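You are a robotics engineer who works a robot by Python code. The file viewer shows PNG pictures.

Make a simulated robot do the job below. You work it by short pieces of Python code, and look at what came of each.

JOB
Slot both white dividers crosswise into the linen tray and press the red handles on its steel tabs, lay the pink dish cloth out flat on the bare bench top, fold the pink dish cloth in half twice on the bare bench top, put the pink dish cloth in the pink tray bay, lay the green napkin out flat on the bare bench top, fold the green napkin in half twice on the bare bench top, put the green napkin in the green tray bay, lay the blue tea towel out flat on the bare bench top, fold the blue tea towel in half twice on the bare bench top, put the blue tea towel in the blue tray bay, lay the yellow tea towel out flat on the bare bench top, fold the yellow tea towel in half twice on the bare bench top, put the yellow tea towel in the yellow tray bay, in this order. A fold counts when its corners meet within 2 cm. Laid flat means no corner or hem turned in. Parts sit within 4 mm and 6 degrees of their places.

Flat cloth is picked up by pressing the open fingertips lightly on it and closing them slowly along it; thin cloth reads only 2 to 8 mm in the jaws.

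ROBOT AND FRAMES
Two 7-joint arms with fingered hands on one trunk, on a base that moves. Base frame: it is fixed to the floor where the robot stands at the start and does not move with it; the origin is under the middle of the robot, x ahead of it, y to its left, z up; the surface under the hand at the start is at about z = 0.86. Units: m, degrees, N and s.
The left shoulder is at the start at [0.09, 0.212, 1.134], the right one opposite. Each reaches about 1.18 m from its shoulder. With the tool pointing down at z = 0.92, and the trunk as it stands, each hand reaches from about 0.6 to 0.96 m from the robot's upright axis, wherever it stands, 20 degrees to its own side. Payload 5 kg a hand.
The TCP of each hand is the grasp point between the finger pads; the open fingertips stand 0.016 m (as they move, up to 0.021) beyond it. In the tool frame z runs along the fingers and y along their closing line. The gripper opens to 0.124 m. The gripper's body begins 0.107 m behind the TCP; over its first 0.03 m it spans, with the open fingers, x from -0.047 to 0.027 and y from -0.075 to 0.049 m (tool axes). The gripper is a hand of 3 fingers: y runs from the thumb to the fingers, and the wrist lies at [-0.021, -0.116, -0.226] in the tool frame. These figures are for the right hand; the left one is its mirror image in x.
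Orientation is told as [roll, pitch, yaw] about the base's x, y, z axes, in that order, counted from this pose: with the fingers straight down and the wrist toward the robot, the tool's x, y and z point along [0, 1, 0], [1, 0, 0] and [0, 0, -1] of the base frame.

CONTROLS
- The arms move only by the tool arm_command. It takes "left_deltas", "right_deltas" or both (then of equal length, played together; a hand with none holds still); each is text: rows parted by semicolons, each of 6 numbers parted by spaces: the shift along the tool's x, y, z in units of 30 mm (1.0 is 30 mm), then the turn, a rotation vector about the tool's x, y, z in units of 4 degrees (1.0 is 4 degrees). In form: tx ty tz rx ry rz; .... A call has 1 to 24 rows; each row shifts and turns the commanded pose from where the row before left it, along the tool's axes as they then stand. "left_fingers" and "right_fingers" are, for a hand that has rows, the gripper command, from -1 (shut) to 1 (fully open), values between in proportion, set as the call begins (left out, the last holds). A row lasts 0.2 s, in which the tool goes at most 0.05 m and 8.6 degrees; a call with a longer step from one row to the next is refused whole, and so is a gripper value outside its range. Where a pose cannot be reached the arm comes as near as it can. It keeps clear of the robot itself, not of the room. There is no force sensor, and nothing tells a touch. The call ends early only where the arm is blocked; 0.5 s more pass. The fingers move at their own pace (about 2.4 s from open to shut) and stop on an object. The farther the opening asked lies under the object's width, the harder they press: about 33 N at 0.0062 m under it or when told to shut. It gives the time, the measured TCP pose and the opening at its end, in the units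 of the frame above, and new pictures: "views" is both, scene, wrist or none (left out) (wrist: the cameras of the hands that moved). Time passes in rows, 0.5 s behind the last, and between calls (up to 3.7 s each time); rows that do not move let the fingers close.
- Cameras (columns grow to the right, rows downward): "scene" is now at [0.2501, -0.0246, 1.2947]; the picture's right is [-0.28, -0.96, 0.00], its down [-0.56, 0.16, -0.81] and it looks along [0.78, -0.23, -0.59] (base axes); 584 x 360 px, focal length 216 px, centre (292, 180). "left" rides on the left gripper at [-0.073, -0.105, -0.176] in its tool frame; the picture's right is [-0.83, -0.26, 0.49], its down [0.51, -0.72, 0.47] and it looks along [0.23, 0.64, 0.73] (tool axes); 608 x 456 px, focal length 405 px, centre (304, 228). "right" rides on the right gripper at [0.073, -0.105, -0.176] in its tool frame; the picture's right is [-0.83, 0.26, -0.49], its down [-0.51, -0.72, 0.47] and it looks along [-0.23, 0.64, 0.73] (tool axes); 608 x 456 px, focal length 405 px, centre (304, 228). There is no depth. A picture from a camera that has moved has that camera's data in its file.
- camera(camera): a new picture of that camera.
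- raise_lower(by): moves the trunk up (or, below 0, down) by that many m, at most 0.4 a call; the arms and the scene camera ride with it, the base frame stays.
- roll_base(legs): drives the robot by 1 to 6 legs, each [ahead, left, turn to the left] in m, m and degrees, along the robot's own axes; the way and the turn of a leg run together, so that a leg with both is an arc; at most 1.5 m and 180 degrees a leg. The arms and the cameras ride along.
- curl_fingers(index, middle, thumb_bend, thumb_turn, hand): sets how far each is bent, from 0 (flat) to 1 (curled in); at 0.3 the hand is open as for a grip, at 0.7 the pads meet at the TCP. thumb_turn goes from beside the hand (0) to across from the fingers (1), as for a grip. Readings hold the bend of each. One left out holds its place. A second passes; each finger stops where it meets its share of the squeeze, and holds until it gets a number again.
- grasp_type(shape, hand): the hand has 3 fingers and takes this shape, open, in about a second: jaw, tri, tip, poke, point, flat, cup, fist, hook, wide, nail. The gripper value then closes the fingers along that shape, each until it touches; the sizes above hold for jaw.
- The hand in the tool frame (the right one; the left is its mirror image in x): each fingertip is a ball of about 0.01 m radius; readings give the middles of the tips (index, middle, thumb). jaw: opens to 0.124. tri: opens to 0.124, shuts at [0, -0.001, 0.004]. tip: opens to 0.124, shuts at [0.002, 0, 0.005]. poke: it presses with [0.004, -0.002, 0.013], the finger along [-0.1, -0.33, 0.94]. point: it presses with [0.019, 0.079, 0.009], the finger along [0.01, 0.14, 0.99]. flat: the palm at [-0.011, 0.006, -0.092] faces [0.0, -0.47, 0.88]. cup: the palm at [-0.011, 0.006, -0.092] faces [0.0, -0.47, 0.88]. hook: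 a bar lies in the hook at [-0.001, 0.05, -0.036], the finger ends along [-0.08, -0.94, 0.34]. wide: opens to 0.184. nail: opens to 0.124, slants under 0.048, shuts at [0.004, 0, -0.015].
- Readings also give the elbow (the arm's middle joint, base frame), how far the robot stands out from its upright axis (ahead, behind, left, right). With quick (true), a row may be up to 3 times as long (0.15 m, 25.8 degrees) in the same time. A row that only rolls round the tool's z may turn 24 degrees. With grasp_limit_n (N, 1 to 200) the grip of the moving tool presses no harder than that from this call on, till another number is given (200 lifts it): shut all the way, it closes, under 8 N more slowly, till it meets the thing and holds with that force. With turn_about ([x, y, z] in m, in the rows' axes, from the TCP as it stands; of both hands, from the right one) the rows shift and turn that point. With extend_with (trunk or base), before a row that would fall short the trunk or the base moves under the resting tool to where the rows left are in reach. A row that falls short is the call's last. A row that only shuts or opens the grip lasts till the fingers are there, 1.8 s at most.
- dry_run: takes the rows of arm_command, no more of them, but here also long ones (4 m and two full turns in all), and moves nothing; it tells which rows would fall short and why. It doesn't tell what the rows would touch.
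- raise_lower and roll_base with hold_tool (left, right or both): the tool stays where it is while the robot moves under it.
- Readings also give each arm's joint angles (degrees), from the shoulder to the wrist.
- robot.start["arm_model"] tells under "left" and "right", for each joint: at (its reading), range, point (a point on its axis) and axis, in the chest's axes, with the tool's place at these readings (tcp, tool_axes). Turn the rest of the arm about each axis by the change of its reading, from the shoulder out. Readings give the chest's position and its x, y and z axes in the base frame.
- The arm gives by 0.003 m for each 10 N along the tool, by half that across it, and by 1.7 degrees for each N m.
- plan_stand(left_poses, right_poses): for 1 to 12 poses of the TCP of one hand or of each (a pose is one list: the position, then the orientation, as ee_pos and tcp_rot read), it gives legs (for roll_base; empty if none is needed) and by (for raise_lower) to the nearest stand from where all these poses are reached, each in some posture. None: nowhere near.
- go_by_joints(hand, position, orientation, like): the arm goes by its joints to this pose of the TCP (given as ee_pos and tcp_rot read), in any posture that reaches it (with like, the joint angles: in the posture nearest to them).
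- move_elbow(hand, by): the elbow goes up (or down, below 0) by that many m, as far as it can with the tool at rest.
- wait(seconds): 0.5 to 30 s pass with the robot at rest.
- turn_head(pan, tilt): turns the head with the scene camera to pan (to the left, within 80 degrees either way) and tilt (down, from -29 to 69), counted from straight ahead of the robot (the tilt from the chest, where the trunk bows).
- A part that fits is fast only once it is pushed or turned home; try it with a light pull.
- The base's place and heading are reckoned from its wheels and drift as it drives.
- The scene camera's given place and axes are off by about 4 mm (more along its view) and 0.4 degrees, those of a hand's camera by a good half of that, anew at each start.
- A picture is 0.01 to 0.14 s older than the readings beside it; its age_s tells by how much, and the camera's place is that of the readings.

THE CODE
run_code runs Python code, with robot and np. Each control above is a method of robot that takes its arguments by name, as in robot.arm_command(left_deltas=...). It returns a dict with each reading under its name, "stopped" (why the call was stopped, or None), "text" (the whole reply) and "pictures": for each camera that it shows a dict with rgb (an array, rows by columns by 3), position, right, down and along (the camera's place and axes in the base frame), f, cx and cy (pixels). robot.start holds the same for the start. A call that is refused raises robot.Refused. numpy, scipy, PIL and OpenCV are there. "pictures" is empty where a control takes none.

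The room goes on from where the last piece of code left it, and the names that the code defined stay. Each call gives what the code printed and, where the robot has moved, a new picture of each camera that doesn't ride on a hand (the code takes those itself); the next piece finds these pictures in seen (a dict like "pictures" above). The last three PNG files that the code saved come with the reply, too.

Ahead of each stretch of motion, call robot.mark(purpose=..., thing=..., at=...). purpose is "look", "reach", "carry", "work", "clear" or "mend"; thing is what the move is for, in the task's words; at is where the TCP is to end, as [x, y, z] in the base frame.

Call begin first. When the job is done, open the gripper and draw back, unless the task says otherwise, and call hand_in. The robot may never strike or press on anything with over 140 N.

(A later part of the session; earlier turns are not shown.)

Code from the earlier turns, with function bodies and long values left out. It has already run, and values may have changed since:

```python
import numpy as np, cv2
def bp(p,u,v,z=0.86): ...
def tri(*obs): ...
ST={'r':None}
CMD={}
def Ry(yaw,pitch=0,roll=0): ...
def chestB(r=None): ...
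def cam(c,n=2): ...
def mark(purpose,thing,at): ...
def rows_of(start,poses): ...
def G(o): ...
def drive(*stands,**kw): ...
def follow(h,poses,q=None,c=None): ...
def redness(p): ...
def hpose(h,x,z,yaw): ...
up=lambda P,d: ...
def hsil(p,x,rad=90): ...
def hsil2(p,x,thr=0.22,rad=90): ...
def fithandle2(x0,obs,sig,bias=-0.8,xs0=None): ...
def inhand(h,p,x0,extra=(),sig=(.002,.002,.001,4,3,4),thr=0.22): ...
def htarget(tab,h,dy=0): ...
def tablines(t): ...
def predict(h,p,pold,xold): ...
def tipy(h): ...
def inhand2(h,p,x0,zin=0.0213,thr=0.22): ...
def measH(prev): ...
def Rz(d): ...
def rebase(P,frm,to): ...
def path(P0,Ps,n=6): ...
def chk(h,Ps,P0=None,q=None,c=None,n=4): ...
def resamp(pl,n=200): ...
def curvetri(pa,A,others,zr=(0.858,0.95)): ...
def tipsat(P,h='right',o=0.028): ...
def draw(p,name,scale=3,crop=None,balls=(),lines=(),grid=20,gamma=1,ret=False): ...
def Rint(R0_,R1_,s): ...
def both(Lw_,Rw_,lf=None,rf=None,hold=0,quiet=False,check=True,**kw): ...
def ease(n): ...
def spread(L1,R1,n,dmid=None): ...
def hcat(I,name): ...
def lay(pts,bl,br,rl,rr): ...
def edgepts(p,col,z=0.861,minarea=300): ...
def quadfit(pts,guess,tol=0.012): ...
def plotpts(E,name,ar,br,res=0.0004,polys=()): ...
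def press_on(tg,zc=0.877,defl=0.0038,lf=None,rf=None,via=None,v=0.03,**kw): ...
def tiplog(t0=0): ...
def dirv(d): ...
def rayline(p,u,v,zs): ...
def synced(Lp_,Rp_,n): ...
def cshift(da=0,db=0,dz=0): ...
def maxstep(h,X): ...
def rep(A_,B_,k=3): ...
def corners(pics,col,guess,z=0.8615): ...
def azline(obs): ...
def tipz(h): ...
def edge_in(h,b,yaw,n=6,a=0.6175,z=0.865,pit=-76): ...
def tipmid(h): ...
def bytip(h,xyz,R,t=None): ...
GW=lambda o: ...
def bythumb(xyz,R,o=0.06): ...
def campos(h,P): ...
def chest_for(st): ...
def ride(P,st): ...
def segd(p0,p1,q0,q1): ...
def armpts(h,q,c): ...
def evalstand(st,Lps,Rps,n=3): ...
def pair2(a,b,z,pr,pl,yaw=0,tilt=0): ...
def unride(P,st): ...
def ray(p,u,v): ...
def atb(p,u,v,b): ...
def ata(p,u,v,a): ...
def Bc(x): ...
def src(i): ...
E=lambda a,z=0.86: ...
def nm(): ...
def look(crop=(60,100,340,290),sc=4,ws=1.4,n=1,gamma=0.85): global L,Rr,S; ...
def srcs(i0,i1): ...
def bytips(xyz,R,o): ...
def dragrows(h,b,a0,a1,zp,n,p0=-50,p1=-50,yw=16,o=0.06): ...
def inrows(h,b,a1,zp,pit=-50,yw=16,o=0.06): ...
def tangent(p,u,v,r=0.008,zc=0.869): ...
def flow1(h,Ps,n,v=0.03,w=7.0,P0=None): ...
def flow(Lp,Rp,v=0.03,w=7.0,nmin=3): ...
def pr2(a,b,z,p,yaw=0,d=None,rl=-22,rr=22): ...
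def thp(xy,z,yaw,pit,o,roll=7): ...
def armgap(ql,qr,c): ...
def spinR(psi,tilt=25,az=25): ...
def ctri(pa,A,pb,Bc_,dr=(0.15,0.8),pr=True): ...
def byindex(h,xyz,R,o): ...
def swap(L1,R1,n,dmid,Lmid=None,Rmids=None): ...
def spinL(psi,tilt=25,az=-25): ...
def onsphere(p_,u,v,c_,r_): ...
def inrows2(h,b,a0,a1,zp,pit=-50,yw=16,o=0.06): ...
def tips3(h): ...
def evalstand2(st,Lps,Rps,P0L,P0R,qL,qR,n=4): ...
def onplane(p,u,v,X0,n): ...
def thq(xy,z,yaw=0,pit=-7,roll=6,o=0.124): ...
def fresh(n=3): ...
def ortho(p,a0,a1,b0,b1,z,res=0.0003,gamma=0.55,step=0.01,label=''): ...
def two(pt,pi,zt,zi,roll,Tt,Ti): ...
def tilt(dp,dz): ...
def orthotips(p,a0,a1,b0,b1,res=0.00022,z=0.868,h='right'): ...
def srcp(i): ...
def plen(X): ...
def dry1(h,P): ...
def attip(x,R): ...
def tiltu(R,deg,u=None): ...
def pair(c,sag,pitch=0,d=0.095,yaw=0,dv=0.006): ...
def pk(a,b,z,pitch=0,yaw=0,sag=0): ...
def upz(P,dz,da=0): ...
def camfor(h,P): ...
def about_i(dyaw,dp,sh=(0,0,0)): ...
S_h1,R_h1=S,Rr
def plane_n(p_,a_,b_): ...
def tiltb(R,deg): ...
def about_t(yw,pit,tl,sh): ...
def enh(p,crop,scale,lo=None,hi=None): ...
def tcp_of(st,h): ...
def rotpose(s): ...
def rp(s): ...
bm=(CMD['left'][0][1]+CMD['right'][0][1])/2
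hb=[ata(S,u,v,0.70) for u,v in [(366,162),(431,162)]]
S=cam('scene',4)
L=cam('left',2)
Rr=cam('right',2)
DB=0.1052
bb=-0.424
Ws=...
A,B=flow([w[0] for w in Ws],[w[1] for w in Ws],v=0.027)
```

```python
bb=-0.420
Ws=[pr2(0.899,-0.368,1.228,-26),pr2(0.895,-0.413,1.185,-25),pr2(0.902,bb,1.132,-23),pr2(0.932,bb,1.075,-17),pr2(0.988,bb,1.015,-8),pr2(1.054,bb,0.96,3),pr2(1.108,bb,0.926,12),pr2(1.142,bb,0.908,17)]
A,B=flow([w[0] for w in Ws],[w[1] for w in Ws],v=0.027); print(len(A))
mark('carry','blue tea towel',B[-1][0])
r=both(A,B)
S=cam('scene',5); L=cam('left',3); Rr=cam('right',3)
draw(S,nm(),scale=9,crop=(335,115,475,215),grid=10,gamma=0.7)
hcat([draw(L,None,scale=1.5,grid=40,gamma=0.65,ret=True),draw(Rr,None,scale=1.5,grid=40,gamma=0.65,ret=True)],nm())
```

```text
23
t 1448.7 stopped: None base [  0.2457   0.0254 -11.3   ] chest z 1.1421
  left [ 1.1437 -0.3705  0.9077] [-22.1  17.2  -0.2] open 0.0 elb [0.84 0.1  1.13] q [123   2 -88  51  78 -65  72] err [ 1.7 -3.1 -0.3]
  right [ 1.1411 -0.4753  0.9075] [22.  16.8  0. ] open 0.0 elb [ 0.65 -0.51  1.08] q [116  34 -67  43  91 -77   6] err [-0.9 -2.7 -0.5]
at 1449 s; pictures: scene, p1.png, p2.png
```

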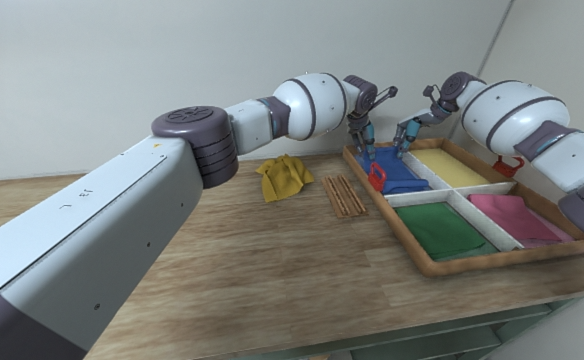

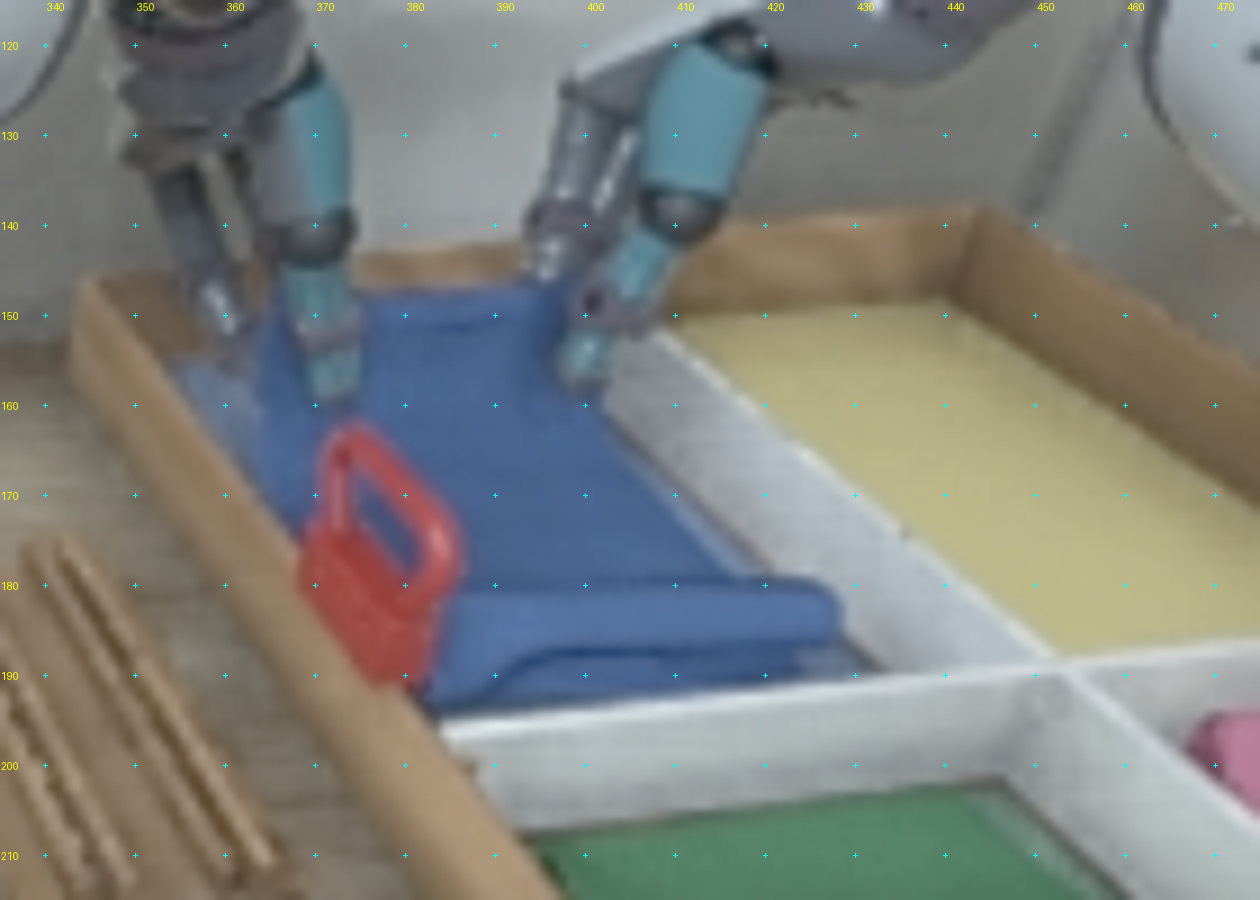

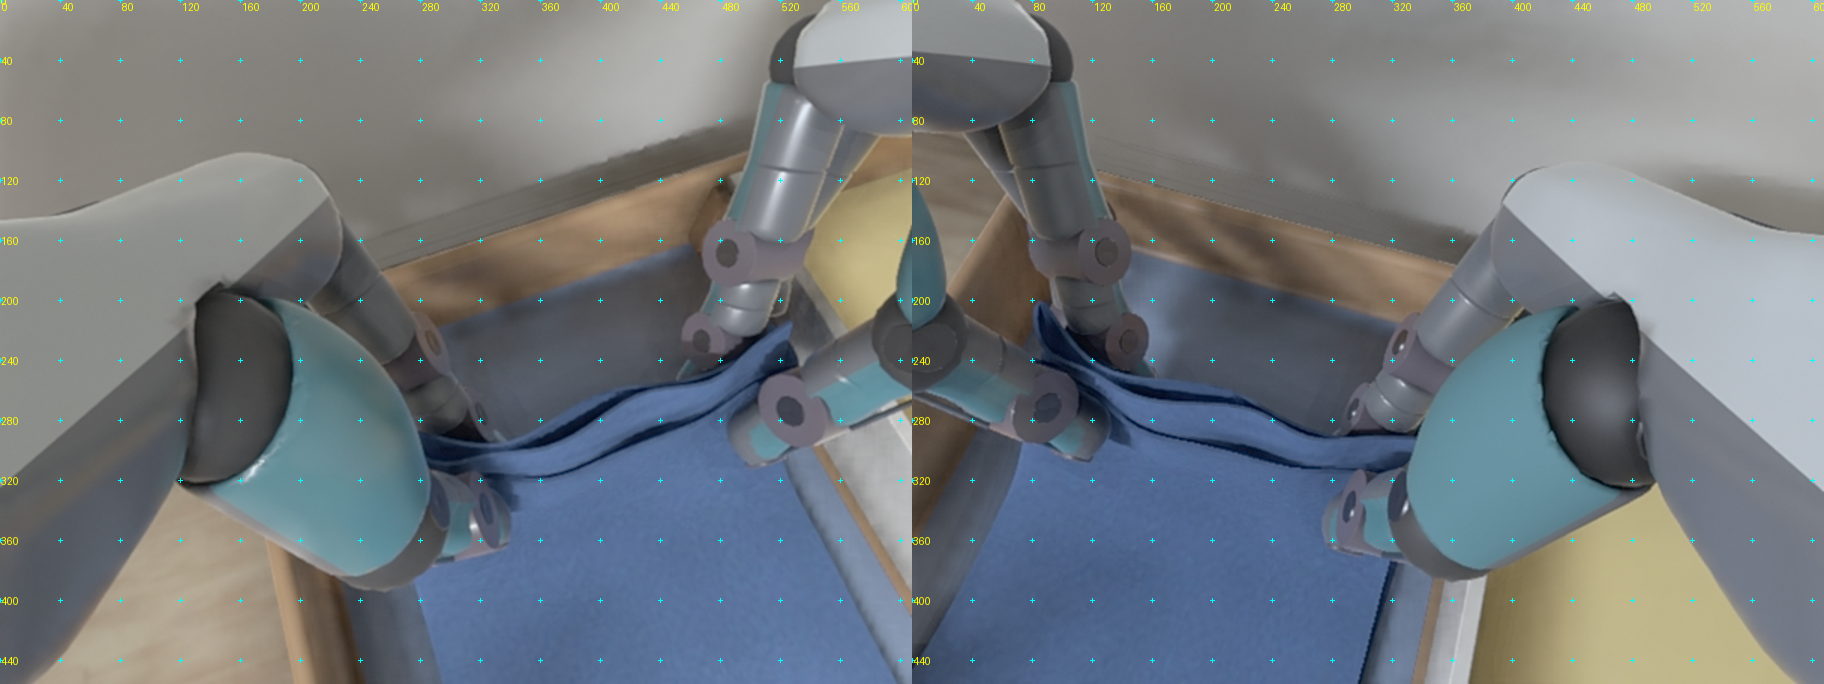

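```python
L0,R0=CMD['left'],CMD['right']
seq=[(0,0.000,17),(0,0.001,17),(0.001,0.003,16),(0.003,0.008,15),(0.006,0.016,13),(0.010,0.028,11),(0.012,0.044,9),(0.010,0.060,7),(0.002,0.070,4),(-0.008,0.074,2)]
sp=[0]*7+[0.002,0.008,0.014]
A=[(L0[0]+[da,s,dz],Ry(0,p,-22)) for (da,dz,p),s in zip(seq,sp)]; B=[(R0[0]+[da,s*0.9,dz],Ry(0,p,22)) for (da,dz,p),s in zip(seq,sp)]
mark('clear','blue tea towel',B[-1][0])
r=both(A,B,lf=GW(0.046),rf=G(0.046),hold=1)
S=cam('scene',5); L=cam('left',6); Rr=cam('right',6)
draw(S,nm(),scale=9,crop=(335,115,475,215),grid=10,gamma=0.7)
hcat([draw(L,None,scale=1.5,grid=40,gamma=0.65,ret=True),draw(Rr,None,scale=1.5,grid=40,gamma=0.65,ret=True)],nm())
hcat([ortho(L,1.10,1.22,-0.53,-0.41,0.871,res=0.00014),ortho(Rr,1.10,1.22,-0.53,-0.41,0.871,res=0.00014)],nm())
```

```text
t 1452.4 stopped: None base [  0.2457   0.0254 -11.3   ] chest z 1.1458
  left [ 1.135  -0.3564  0.9821] [-21.9   2.2  -0.2] open 0.0452 elb [0.85 0.15 1.18] q [129   8 -92  68  66 -62  86] err [ 1.  -3.   0.1]
  right [ 1.132  -0.4638  0.9807] [21.9  2.1  0. ] open 0.0469 elb [ 0.59 -0.57  1.09] q [114  43 -63  64  89 -67  12] err [-2.  -3.8 -1.3]
at 1452 s; pictures: scene, p3.png, p4.png, p5.png
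```

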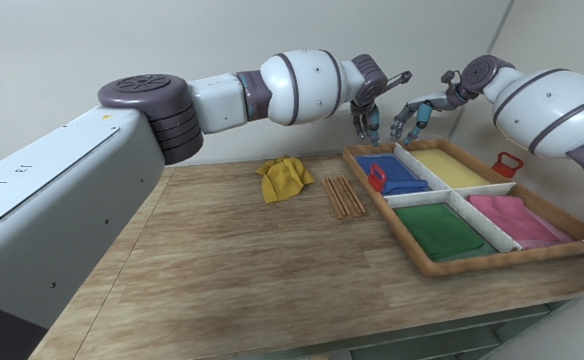

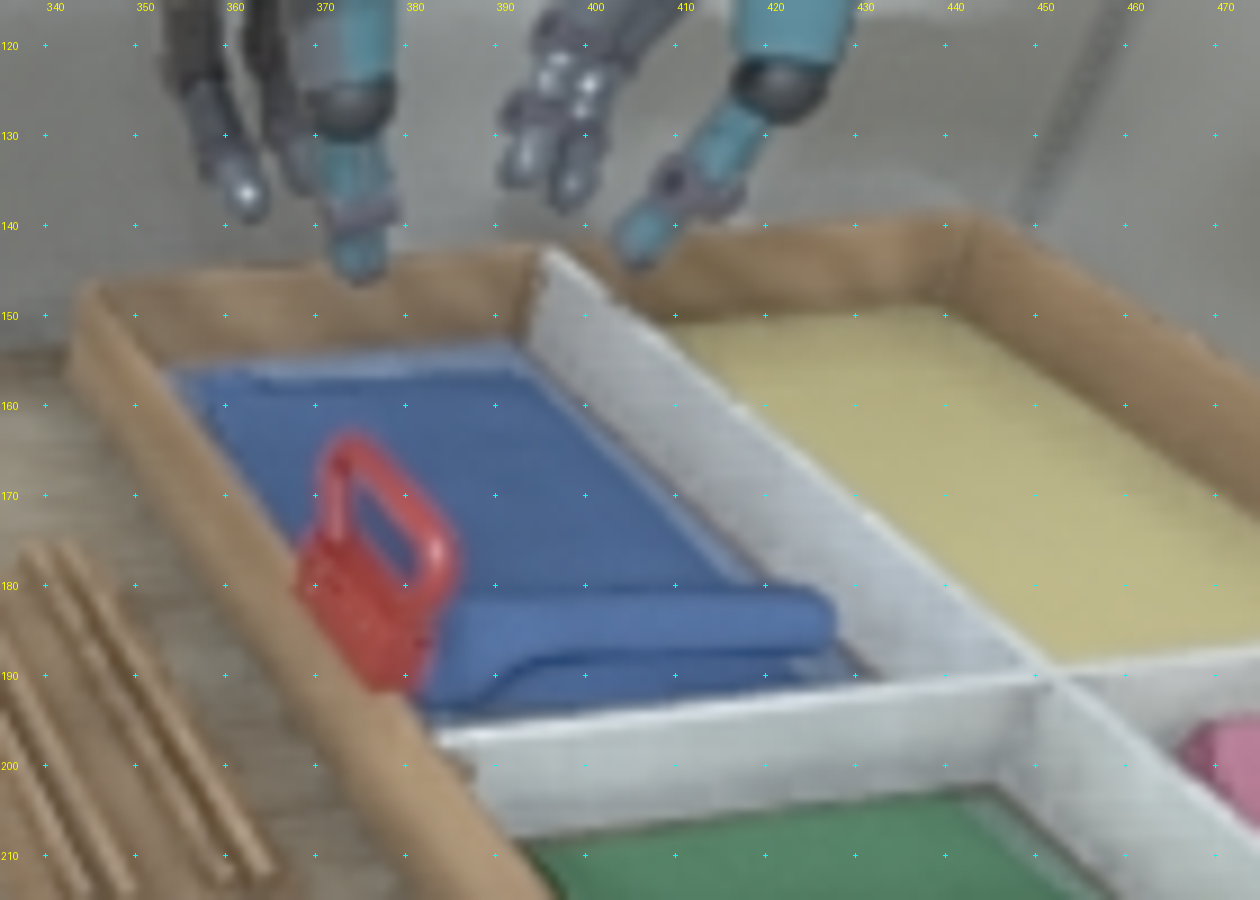

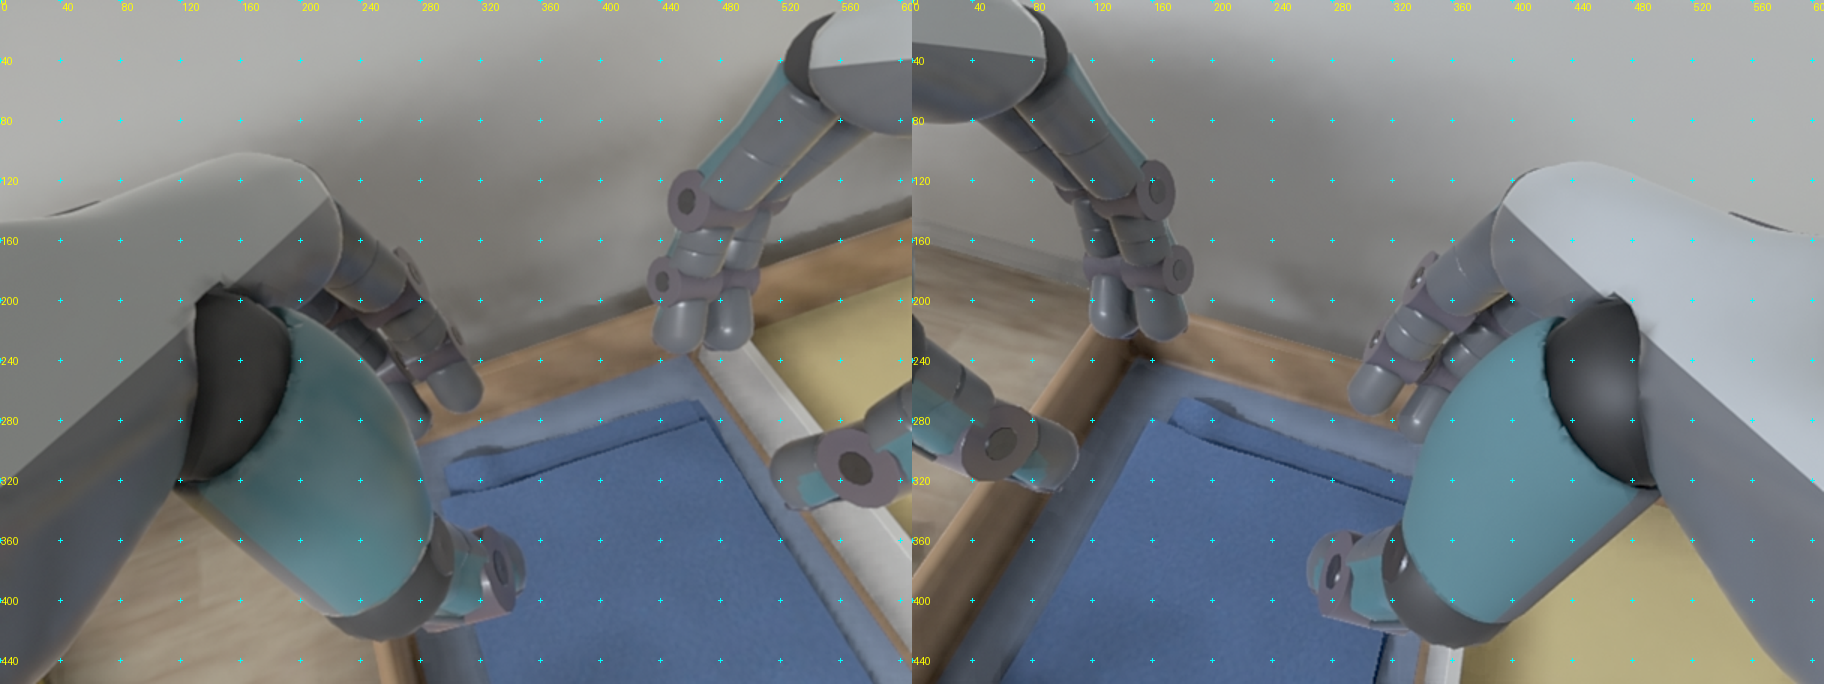

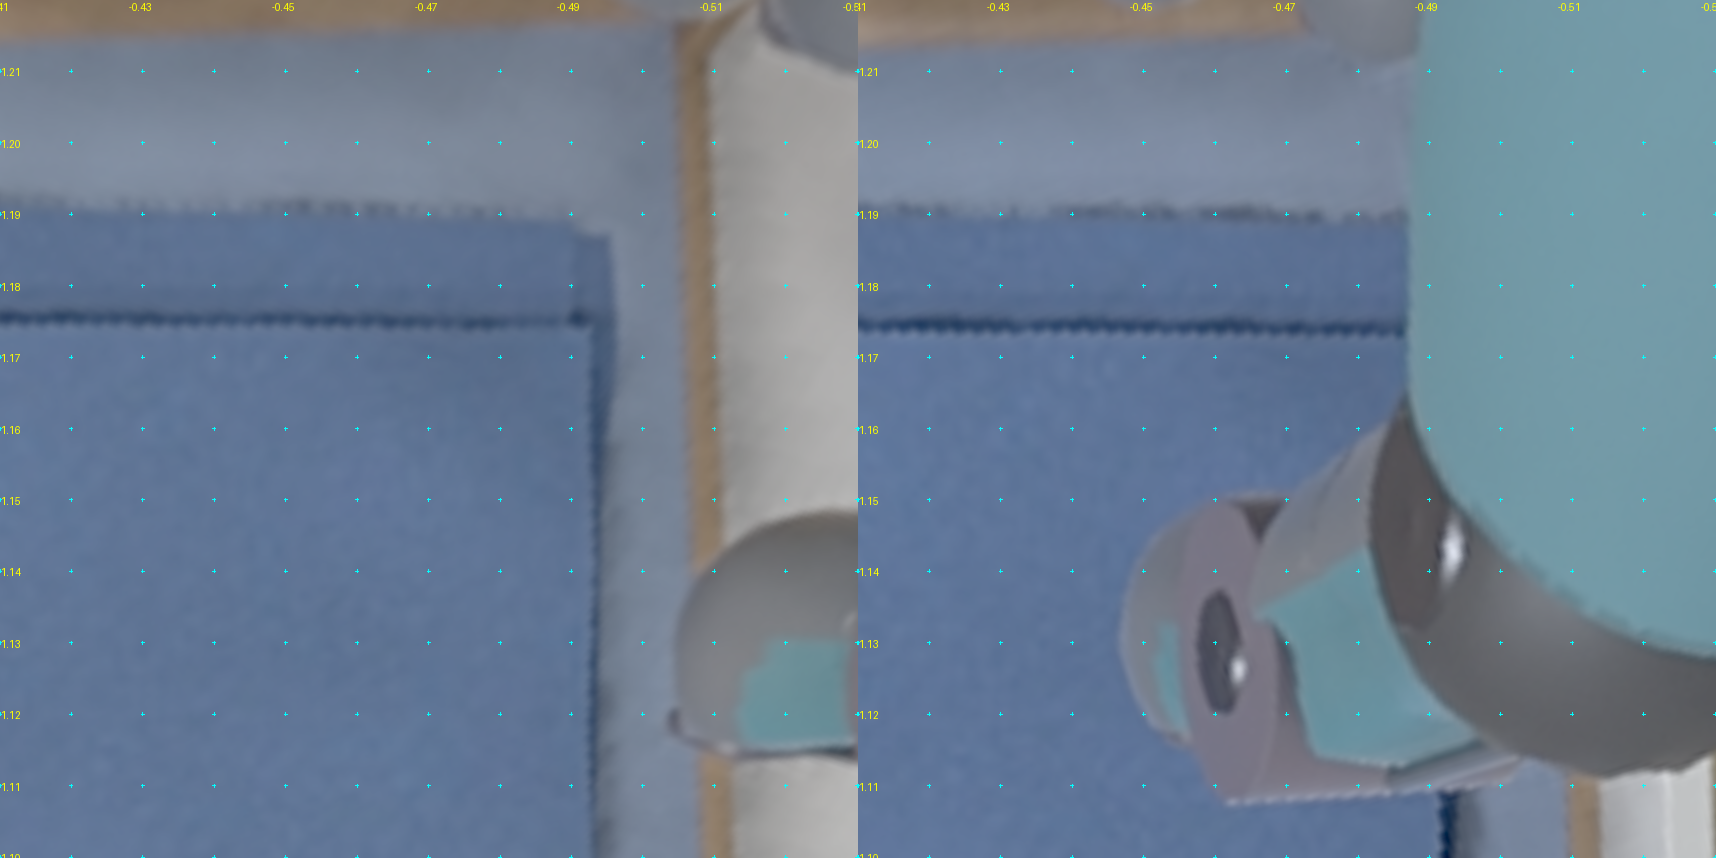

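```python
print('K',np.round(tri((L,297,306),(Rr,181,265))[0],4),np.round(tri((L,296,331),(Rr,170,280))[0],4))
PLh=(np.array([1.004,-0.42,0.935]),Ry(0,-1,0)); PRw=(np.array([1.15,-0.555,1.0]),Ry(0,0,30))
A,B=flow([(np.array([1.06,-0.385,0.985]),Ry(0,0,-12)),PLh],[(np.array([1.145,-0.53,0.995]),Ry(0,1,27)),PRw],v=0.018,w=4)
FR=follow('right',B); FL=follow('left',A)
print(len(A),'elb',min(x[2][1] for x in FR),'cams',min(round(float(np.linalg.norm(campos('left',x)-campos('right',y))),3) for x,y in zip(A,B)),'armgap',round(min(armgap(x[0],y[0],chestB()) for x,y in zip(FL,FR)),3))
mark('mend','blue tea towel',[1.004,-0.42,0.882])
r=both(A,B,lf=GW(0.095),hold=1)
print(np.round(tips3('left'),4).tolist(),ST['r']['left_bend'],ST['r']['left_fingertips'])
S=cam('scene',5); L=cam('left',5); Rr=cam('right',5)
T_=[np.r_[x[:2],0.884] for x in tips3('left')]
hcat([draw(L,None,scale=1.5,grid=40,gamma=0.6,ret=True,balls=T_),draw(Rr,None,scale=1.5,grid=40,gamma=0.65,ret=True)],nm())
hcat([draw(S,None,scale=11,crop=(365,150,445,205),grid=10,gamma=0.7,ret=True),draw(L,None,scale=3.5,crop=(330,230,608,456),grid=20,gamma=0.55,ret=True)],nm())
```

```text
K [ 1.1937 -0.3522  0.8773] [ 1.1822 -0.3454  0.8629]
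12 elb -0.5719212843637391 cams 0.103 armgap 0.109
t 1455.5 stopped: None base [  0.2457   0.0255 -11.3   ] chest z 1.1491
  left [ 1.0067 -0.4237  0.9361] [-0.2 -0.7  0. ] open 0.0968 elb [0.82 0.03 1.17] q [128  -6 -94  68  58 -86  88] err [ 2.7 -3.7  1.1]
  right [ 1.15   -0.5566  0.9991] [29.6 -0.2  0. ] open 0.0469 elb [ 0.62 -0.55  1.1 ] q [116  39 -58  41  99 -71  -6] err [-0.  -1.6 -0.9]
[[1.064, -0.4326, 0.9318], [1.0634, -0.4074, 0.9316], [0.9488, -0.4232, 0.931]] [0.4, 0.4, 0.38, 0.99] [[-0.0089, 0.0573, 0.005], [0.0163, 0.0567, 0.0051], [0.0005, -0.0579, 0.0044]]
at 1455 s; pictures: scene, p6.png, p7.png
```

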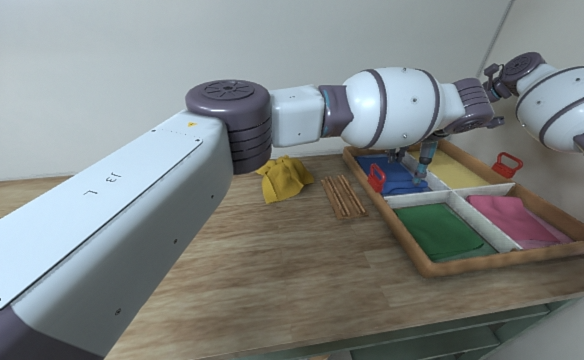

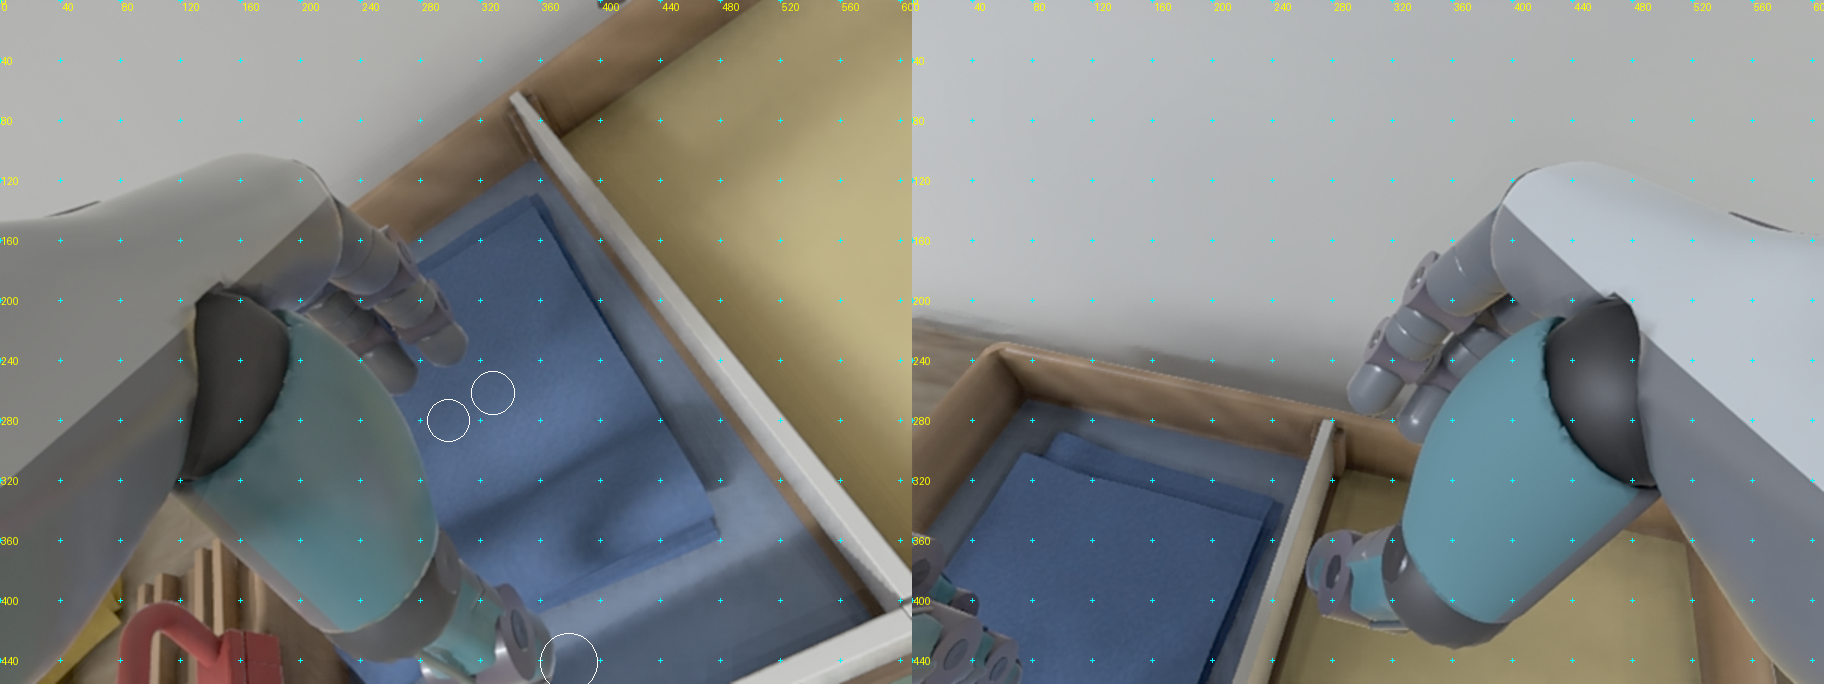

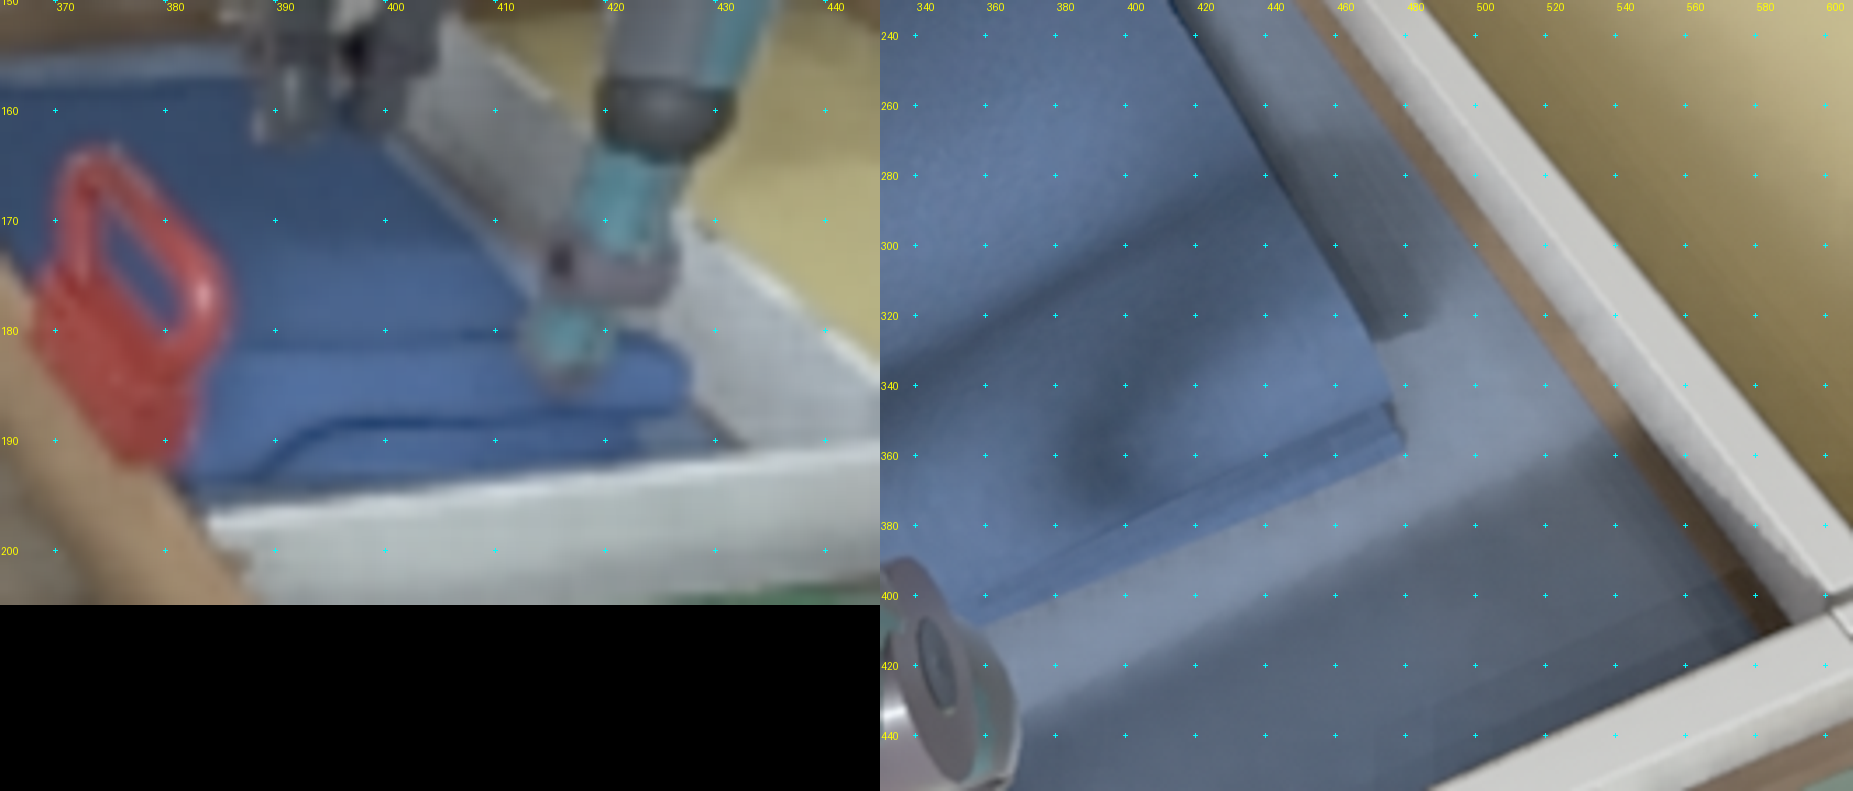

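```python
import time,sys,inspect
print(sys._getframe().f_code.co_filename)
look()
```

```text
code663
at 1455 s; pictures: p8.png, p9.png
```

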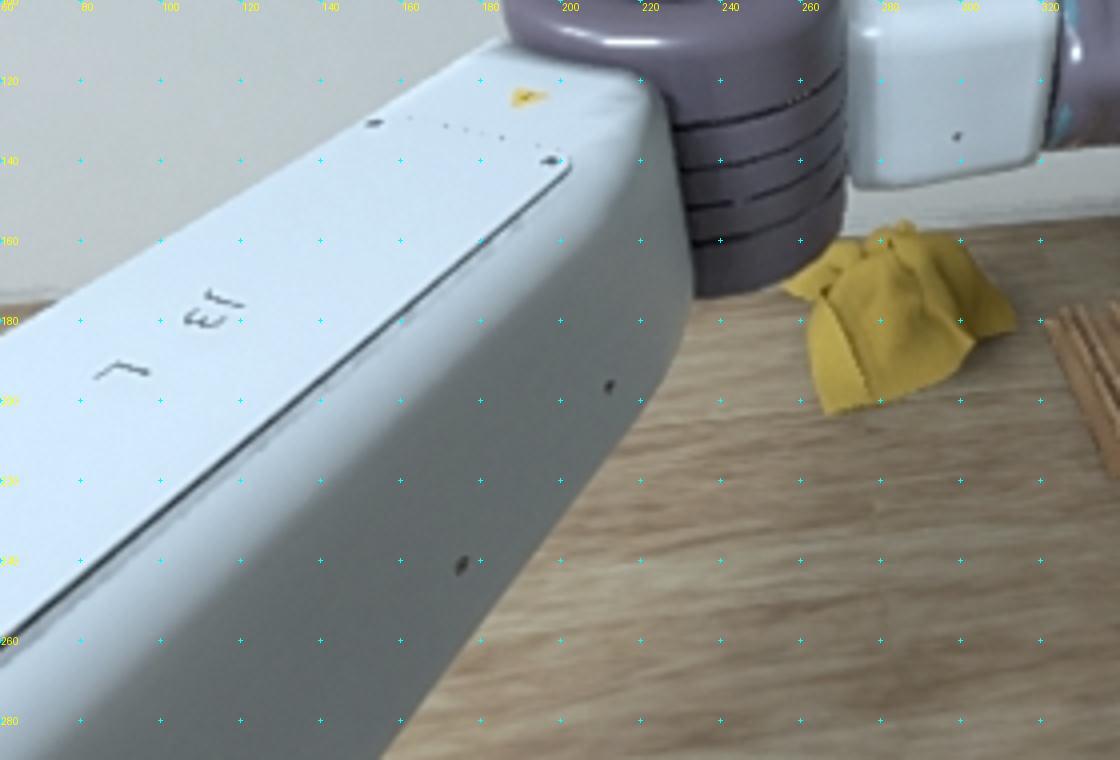

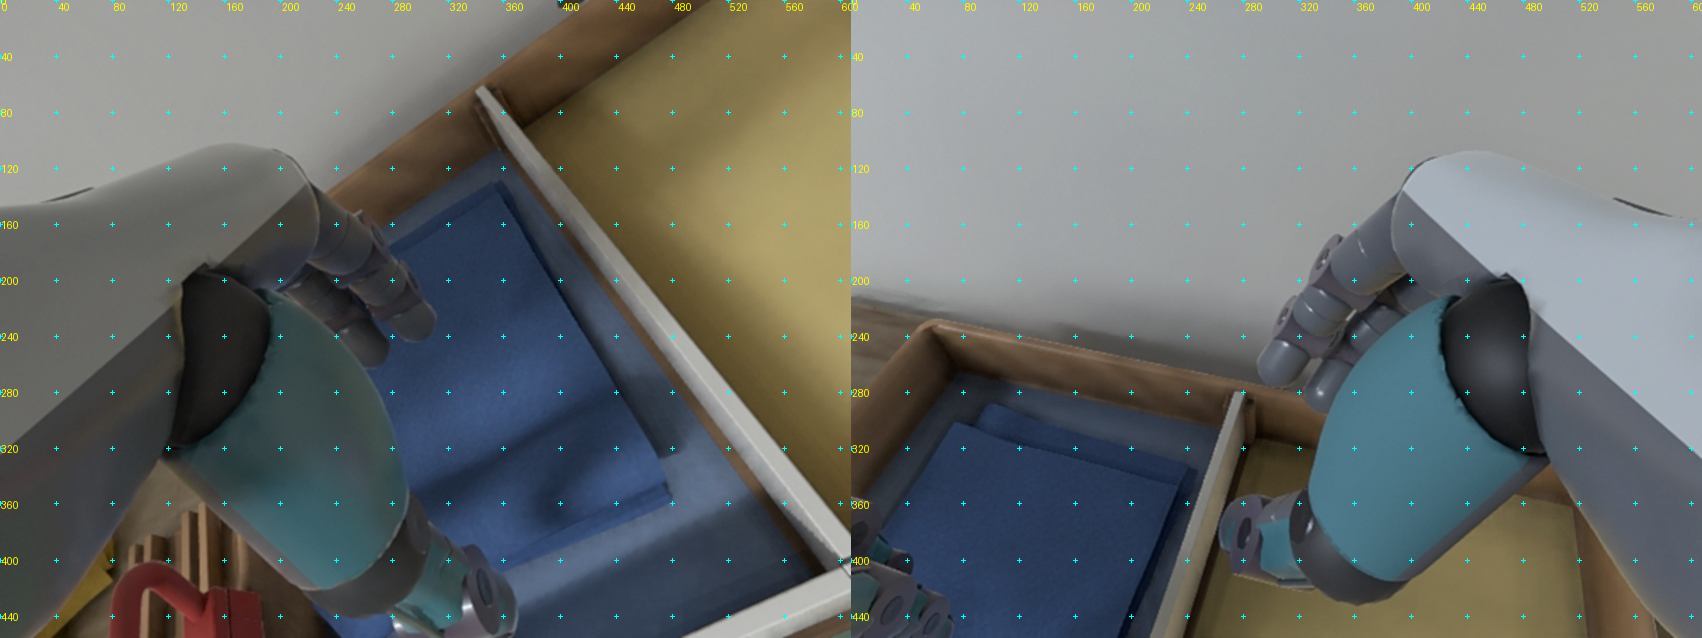

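```python
L=cam('left',4); Rr=cam('right',4); S=cam('scene',4)
hcat([enh(L,(300,220,520,440),4),enh(Rr,(20,260,260,456),4)],nm())
draw(S,nm(),scale=6,crop=(320,150,520,300),grid=10,gamma=0.7)
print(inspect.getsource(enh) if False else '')
```

```text
at 1455 s; pictures: p10.png, p11.png
```

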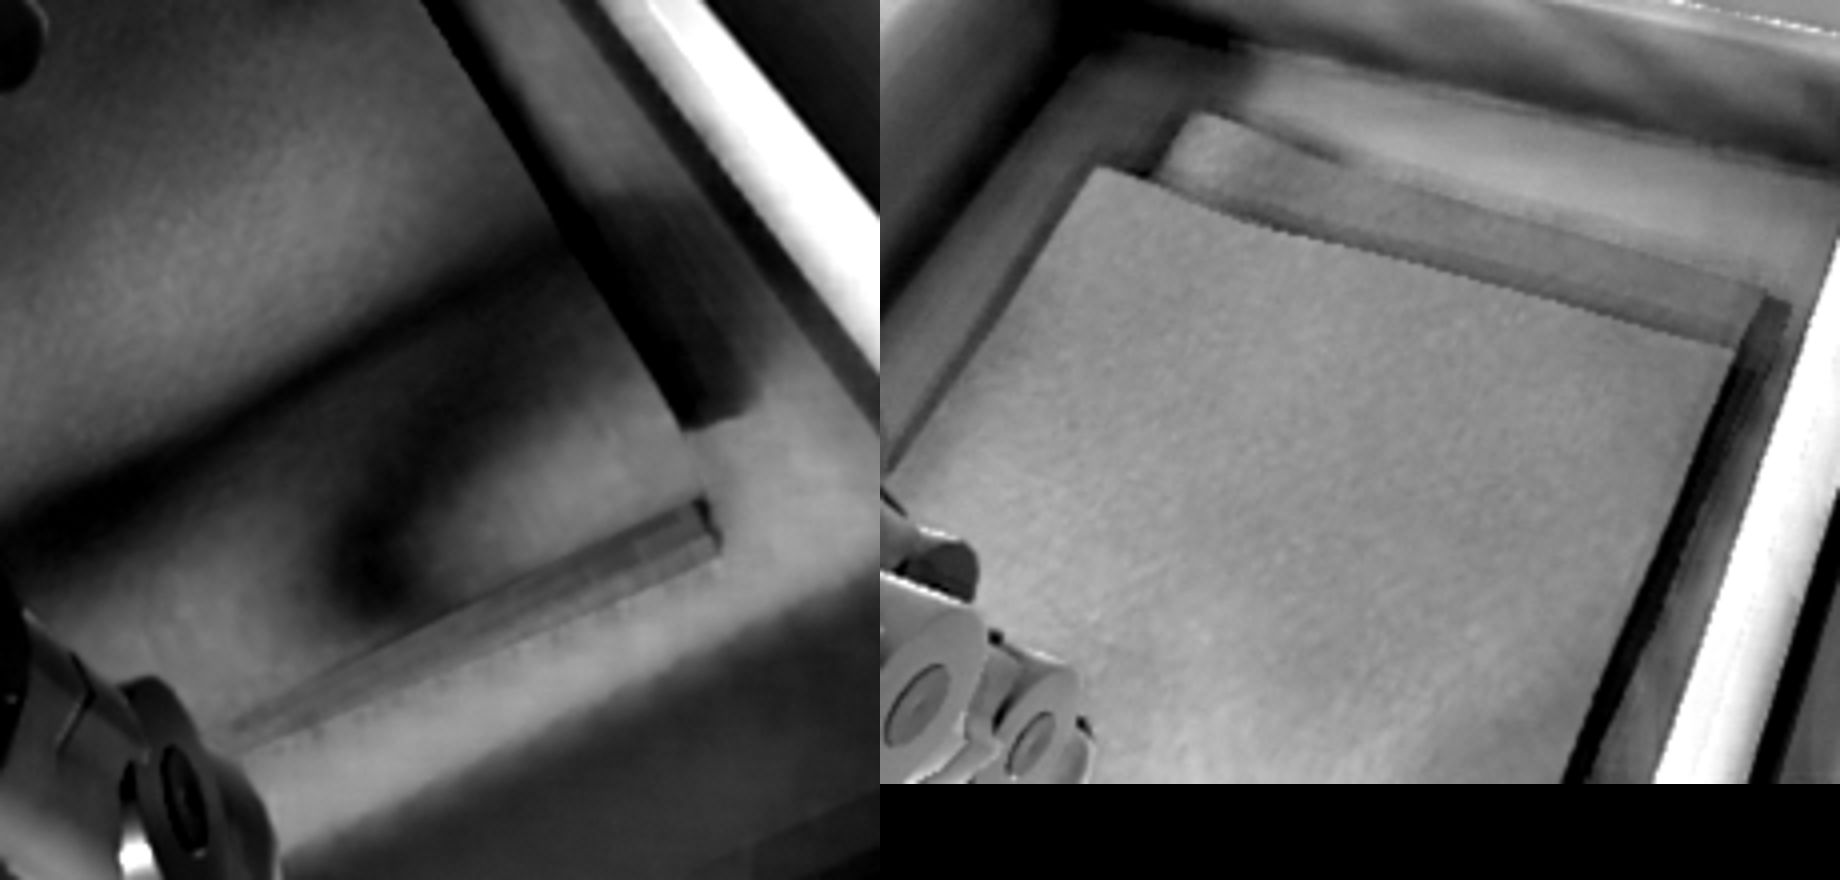

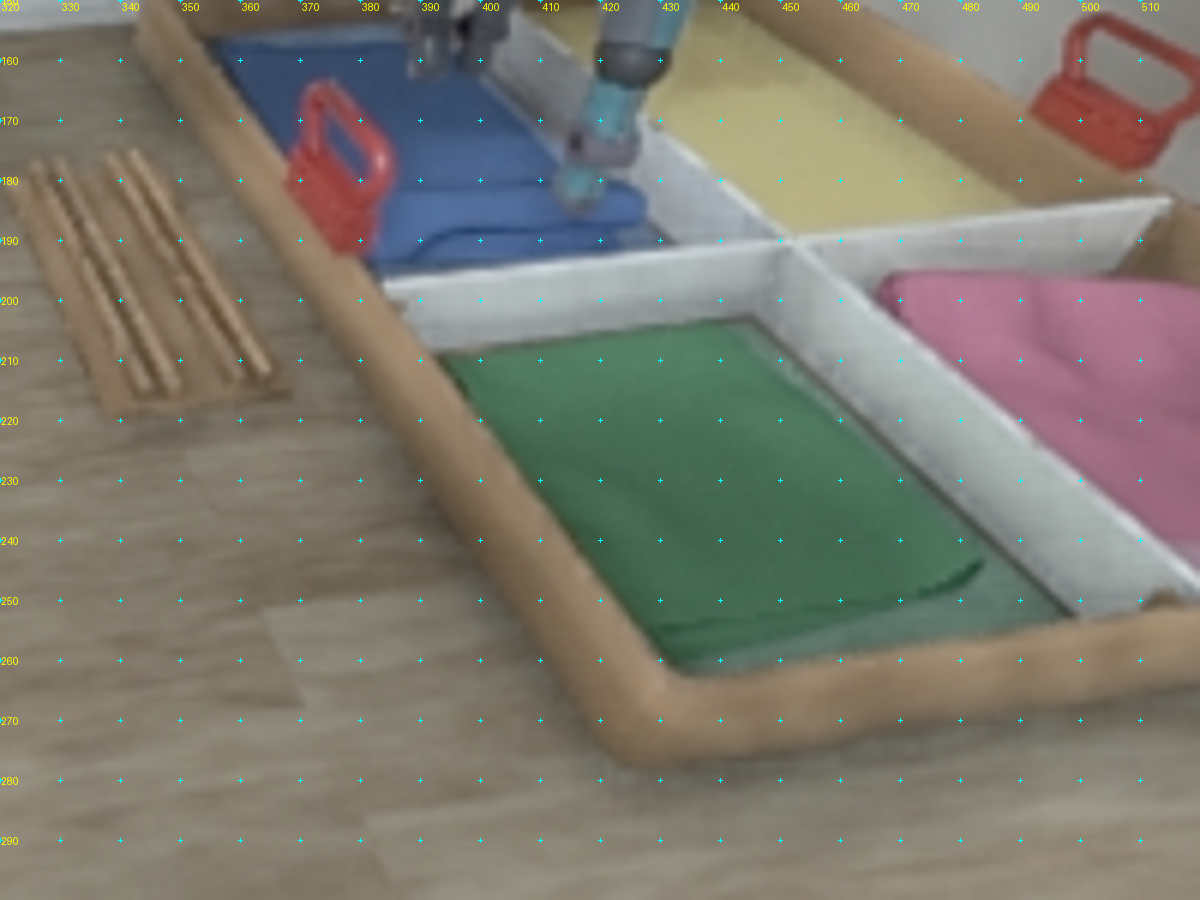

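```python
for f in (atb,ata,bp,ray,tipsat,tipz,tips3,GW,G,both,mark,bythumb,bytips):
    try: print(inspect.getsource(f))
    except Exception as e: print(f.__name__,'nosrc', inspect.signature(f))
hcat([enh(S,(375,170,440,205),14),enh(L,(420,280,500,380),7)],nm())
```

```text
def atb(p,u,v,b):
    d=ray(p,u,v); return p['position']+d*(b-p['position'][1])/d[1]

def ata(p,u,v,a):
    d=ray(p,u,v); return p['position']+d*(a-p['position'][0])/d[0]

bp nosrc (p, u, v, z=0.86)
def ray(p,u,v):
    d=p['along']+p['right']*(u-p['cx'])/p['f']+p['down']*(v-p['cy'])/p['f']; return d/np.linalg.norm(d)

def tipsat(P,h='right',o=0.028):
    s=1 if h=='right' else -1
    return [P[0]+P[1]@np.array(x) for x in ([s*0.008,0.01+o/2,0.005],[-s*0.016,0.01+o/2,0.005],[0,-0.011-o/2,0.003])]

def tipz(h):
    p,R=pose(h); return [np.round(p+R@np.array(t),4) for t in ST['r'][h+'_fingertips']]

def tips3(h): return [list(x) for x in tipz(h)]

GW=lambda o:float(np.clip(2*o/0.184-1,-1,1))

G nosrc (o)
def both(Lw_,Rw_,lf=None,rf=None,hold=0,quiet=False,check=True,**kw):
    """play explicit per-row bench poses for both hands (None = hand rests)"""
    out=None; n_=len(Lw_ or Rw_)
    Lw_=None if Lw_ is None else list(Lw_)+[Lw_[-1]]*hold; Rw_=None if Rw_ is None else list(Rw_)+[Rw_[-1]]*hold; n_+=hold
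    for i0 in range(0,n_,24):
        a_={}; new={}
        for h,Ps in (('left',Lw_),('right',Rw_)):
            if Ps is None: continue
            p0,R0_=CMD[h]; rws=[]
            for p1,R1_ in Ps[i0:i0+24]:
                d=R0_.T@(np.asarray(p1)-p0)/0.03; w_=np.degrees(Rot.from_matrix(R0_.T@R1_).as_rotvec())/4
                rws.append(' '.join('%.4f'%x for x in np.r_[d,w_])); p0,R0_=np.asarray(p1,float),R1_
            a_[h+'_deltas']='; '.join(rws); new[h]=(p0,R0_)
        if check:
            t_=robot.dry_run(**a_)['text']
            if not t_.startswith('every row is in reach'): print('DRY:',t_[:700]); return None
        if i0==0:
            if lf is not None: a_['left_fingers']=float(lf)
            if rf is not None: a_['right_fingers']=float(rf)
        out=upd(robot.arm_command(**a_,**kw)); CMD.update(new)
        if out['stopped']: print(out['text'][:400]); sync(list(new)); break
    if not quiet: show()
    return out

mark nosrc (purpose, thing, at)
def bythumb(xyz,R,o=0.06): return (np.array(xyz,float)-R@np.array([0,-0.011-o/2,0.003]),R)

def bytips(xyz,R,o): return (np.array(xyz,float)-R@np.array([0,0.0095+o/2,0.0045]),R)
at 1455 s; pictures: p12.png
```

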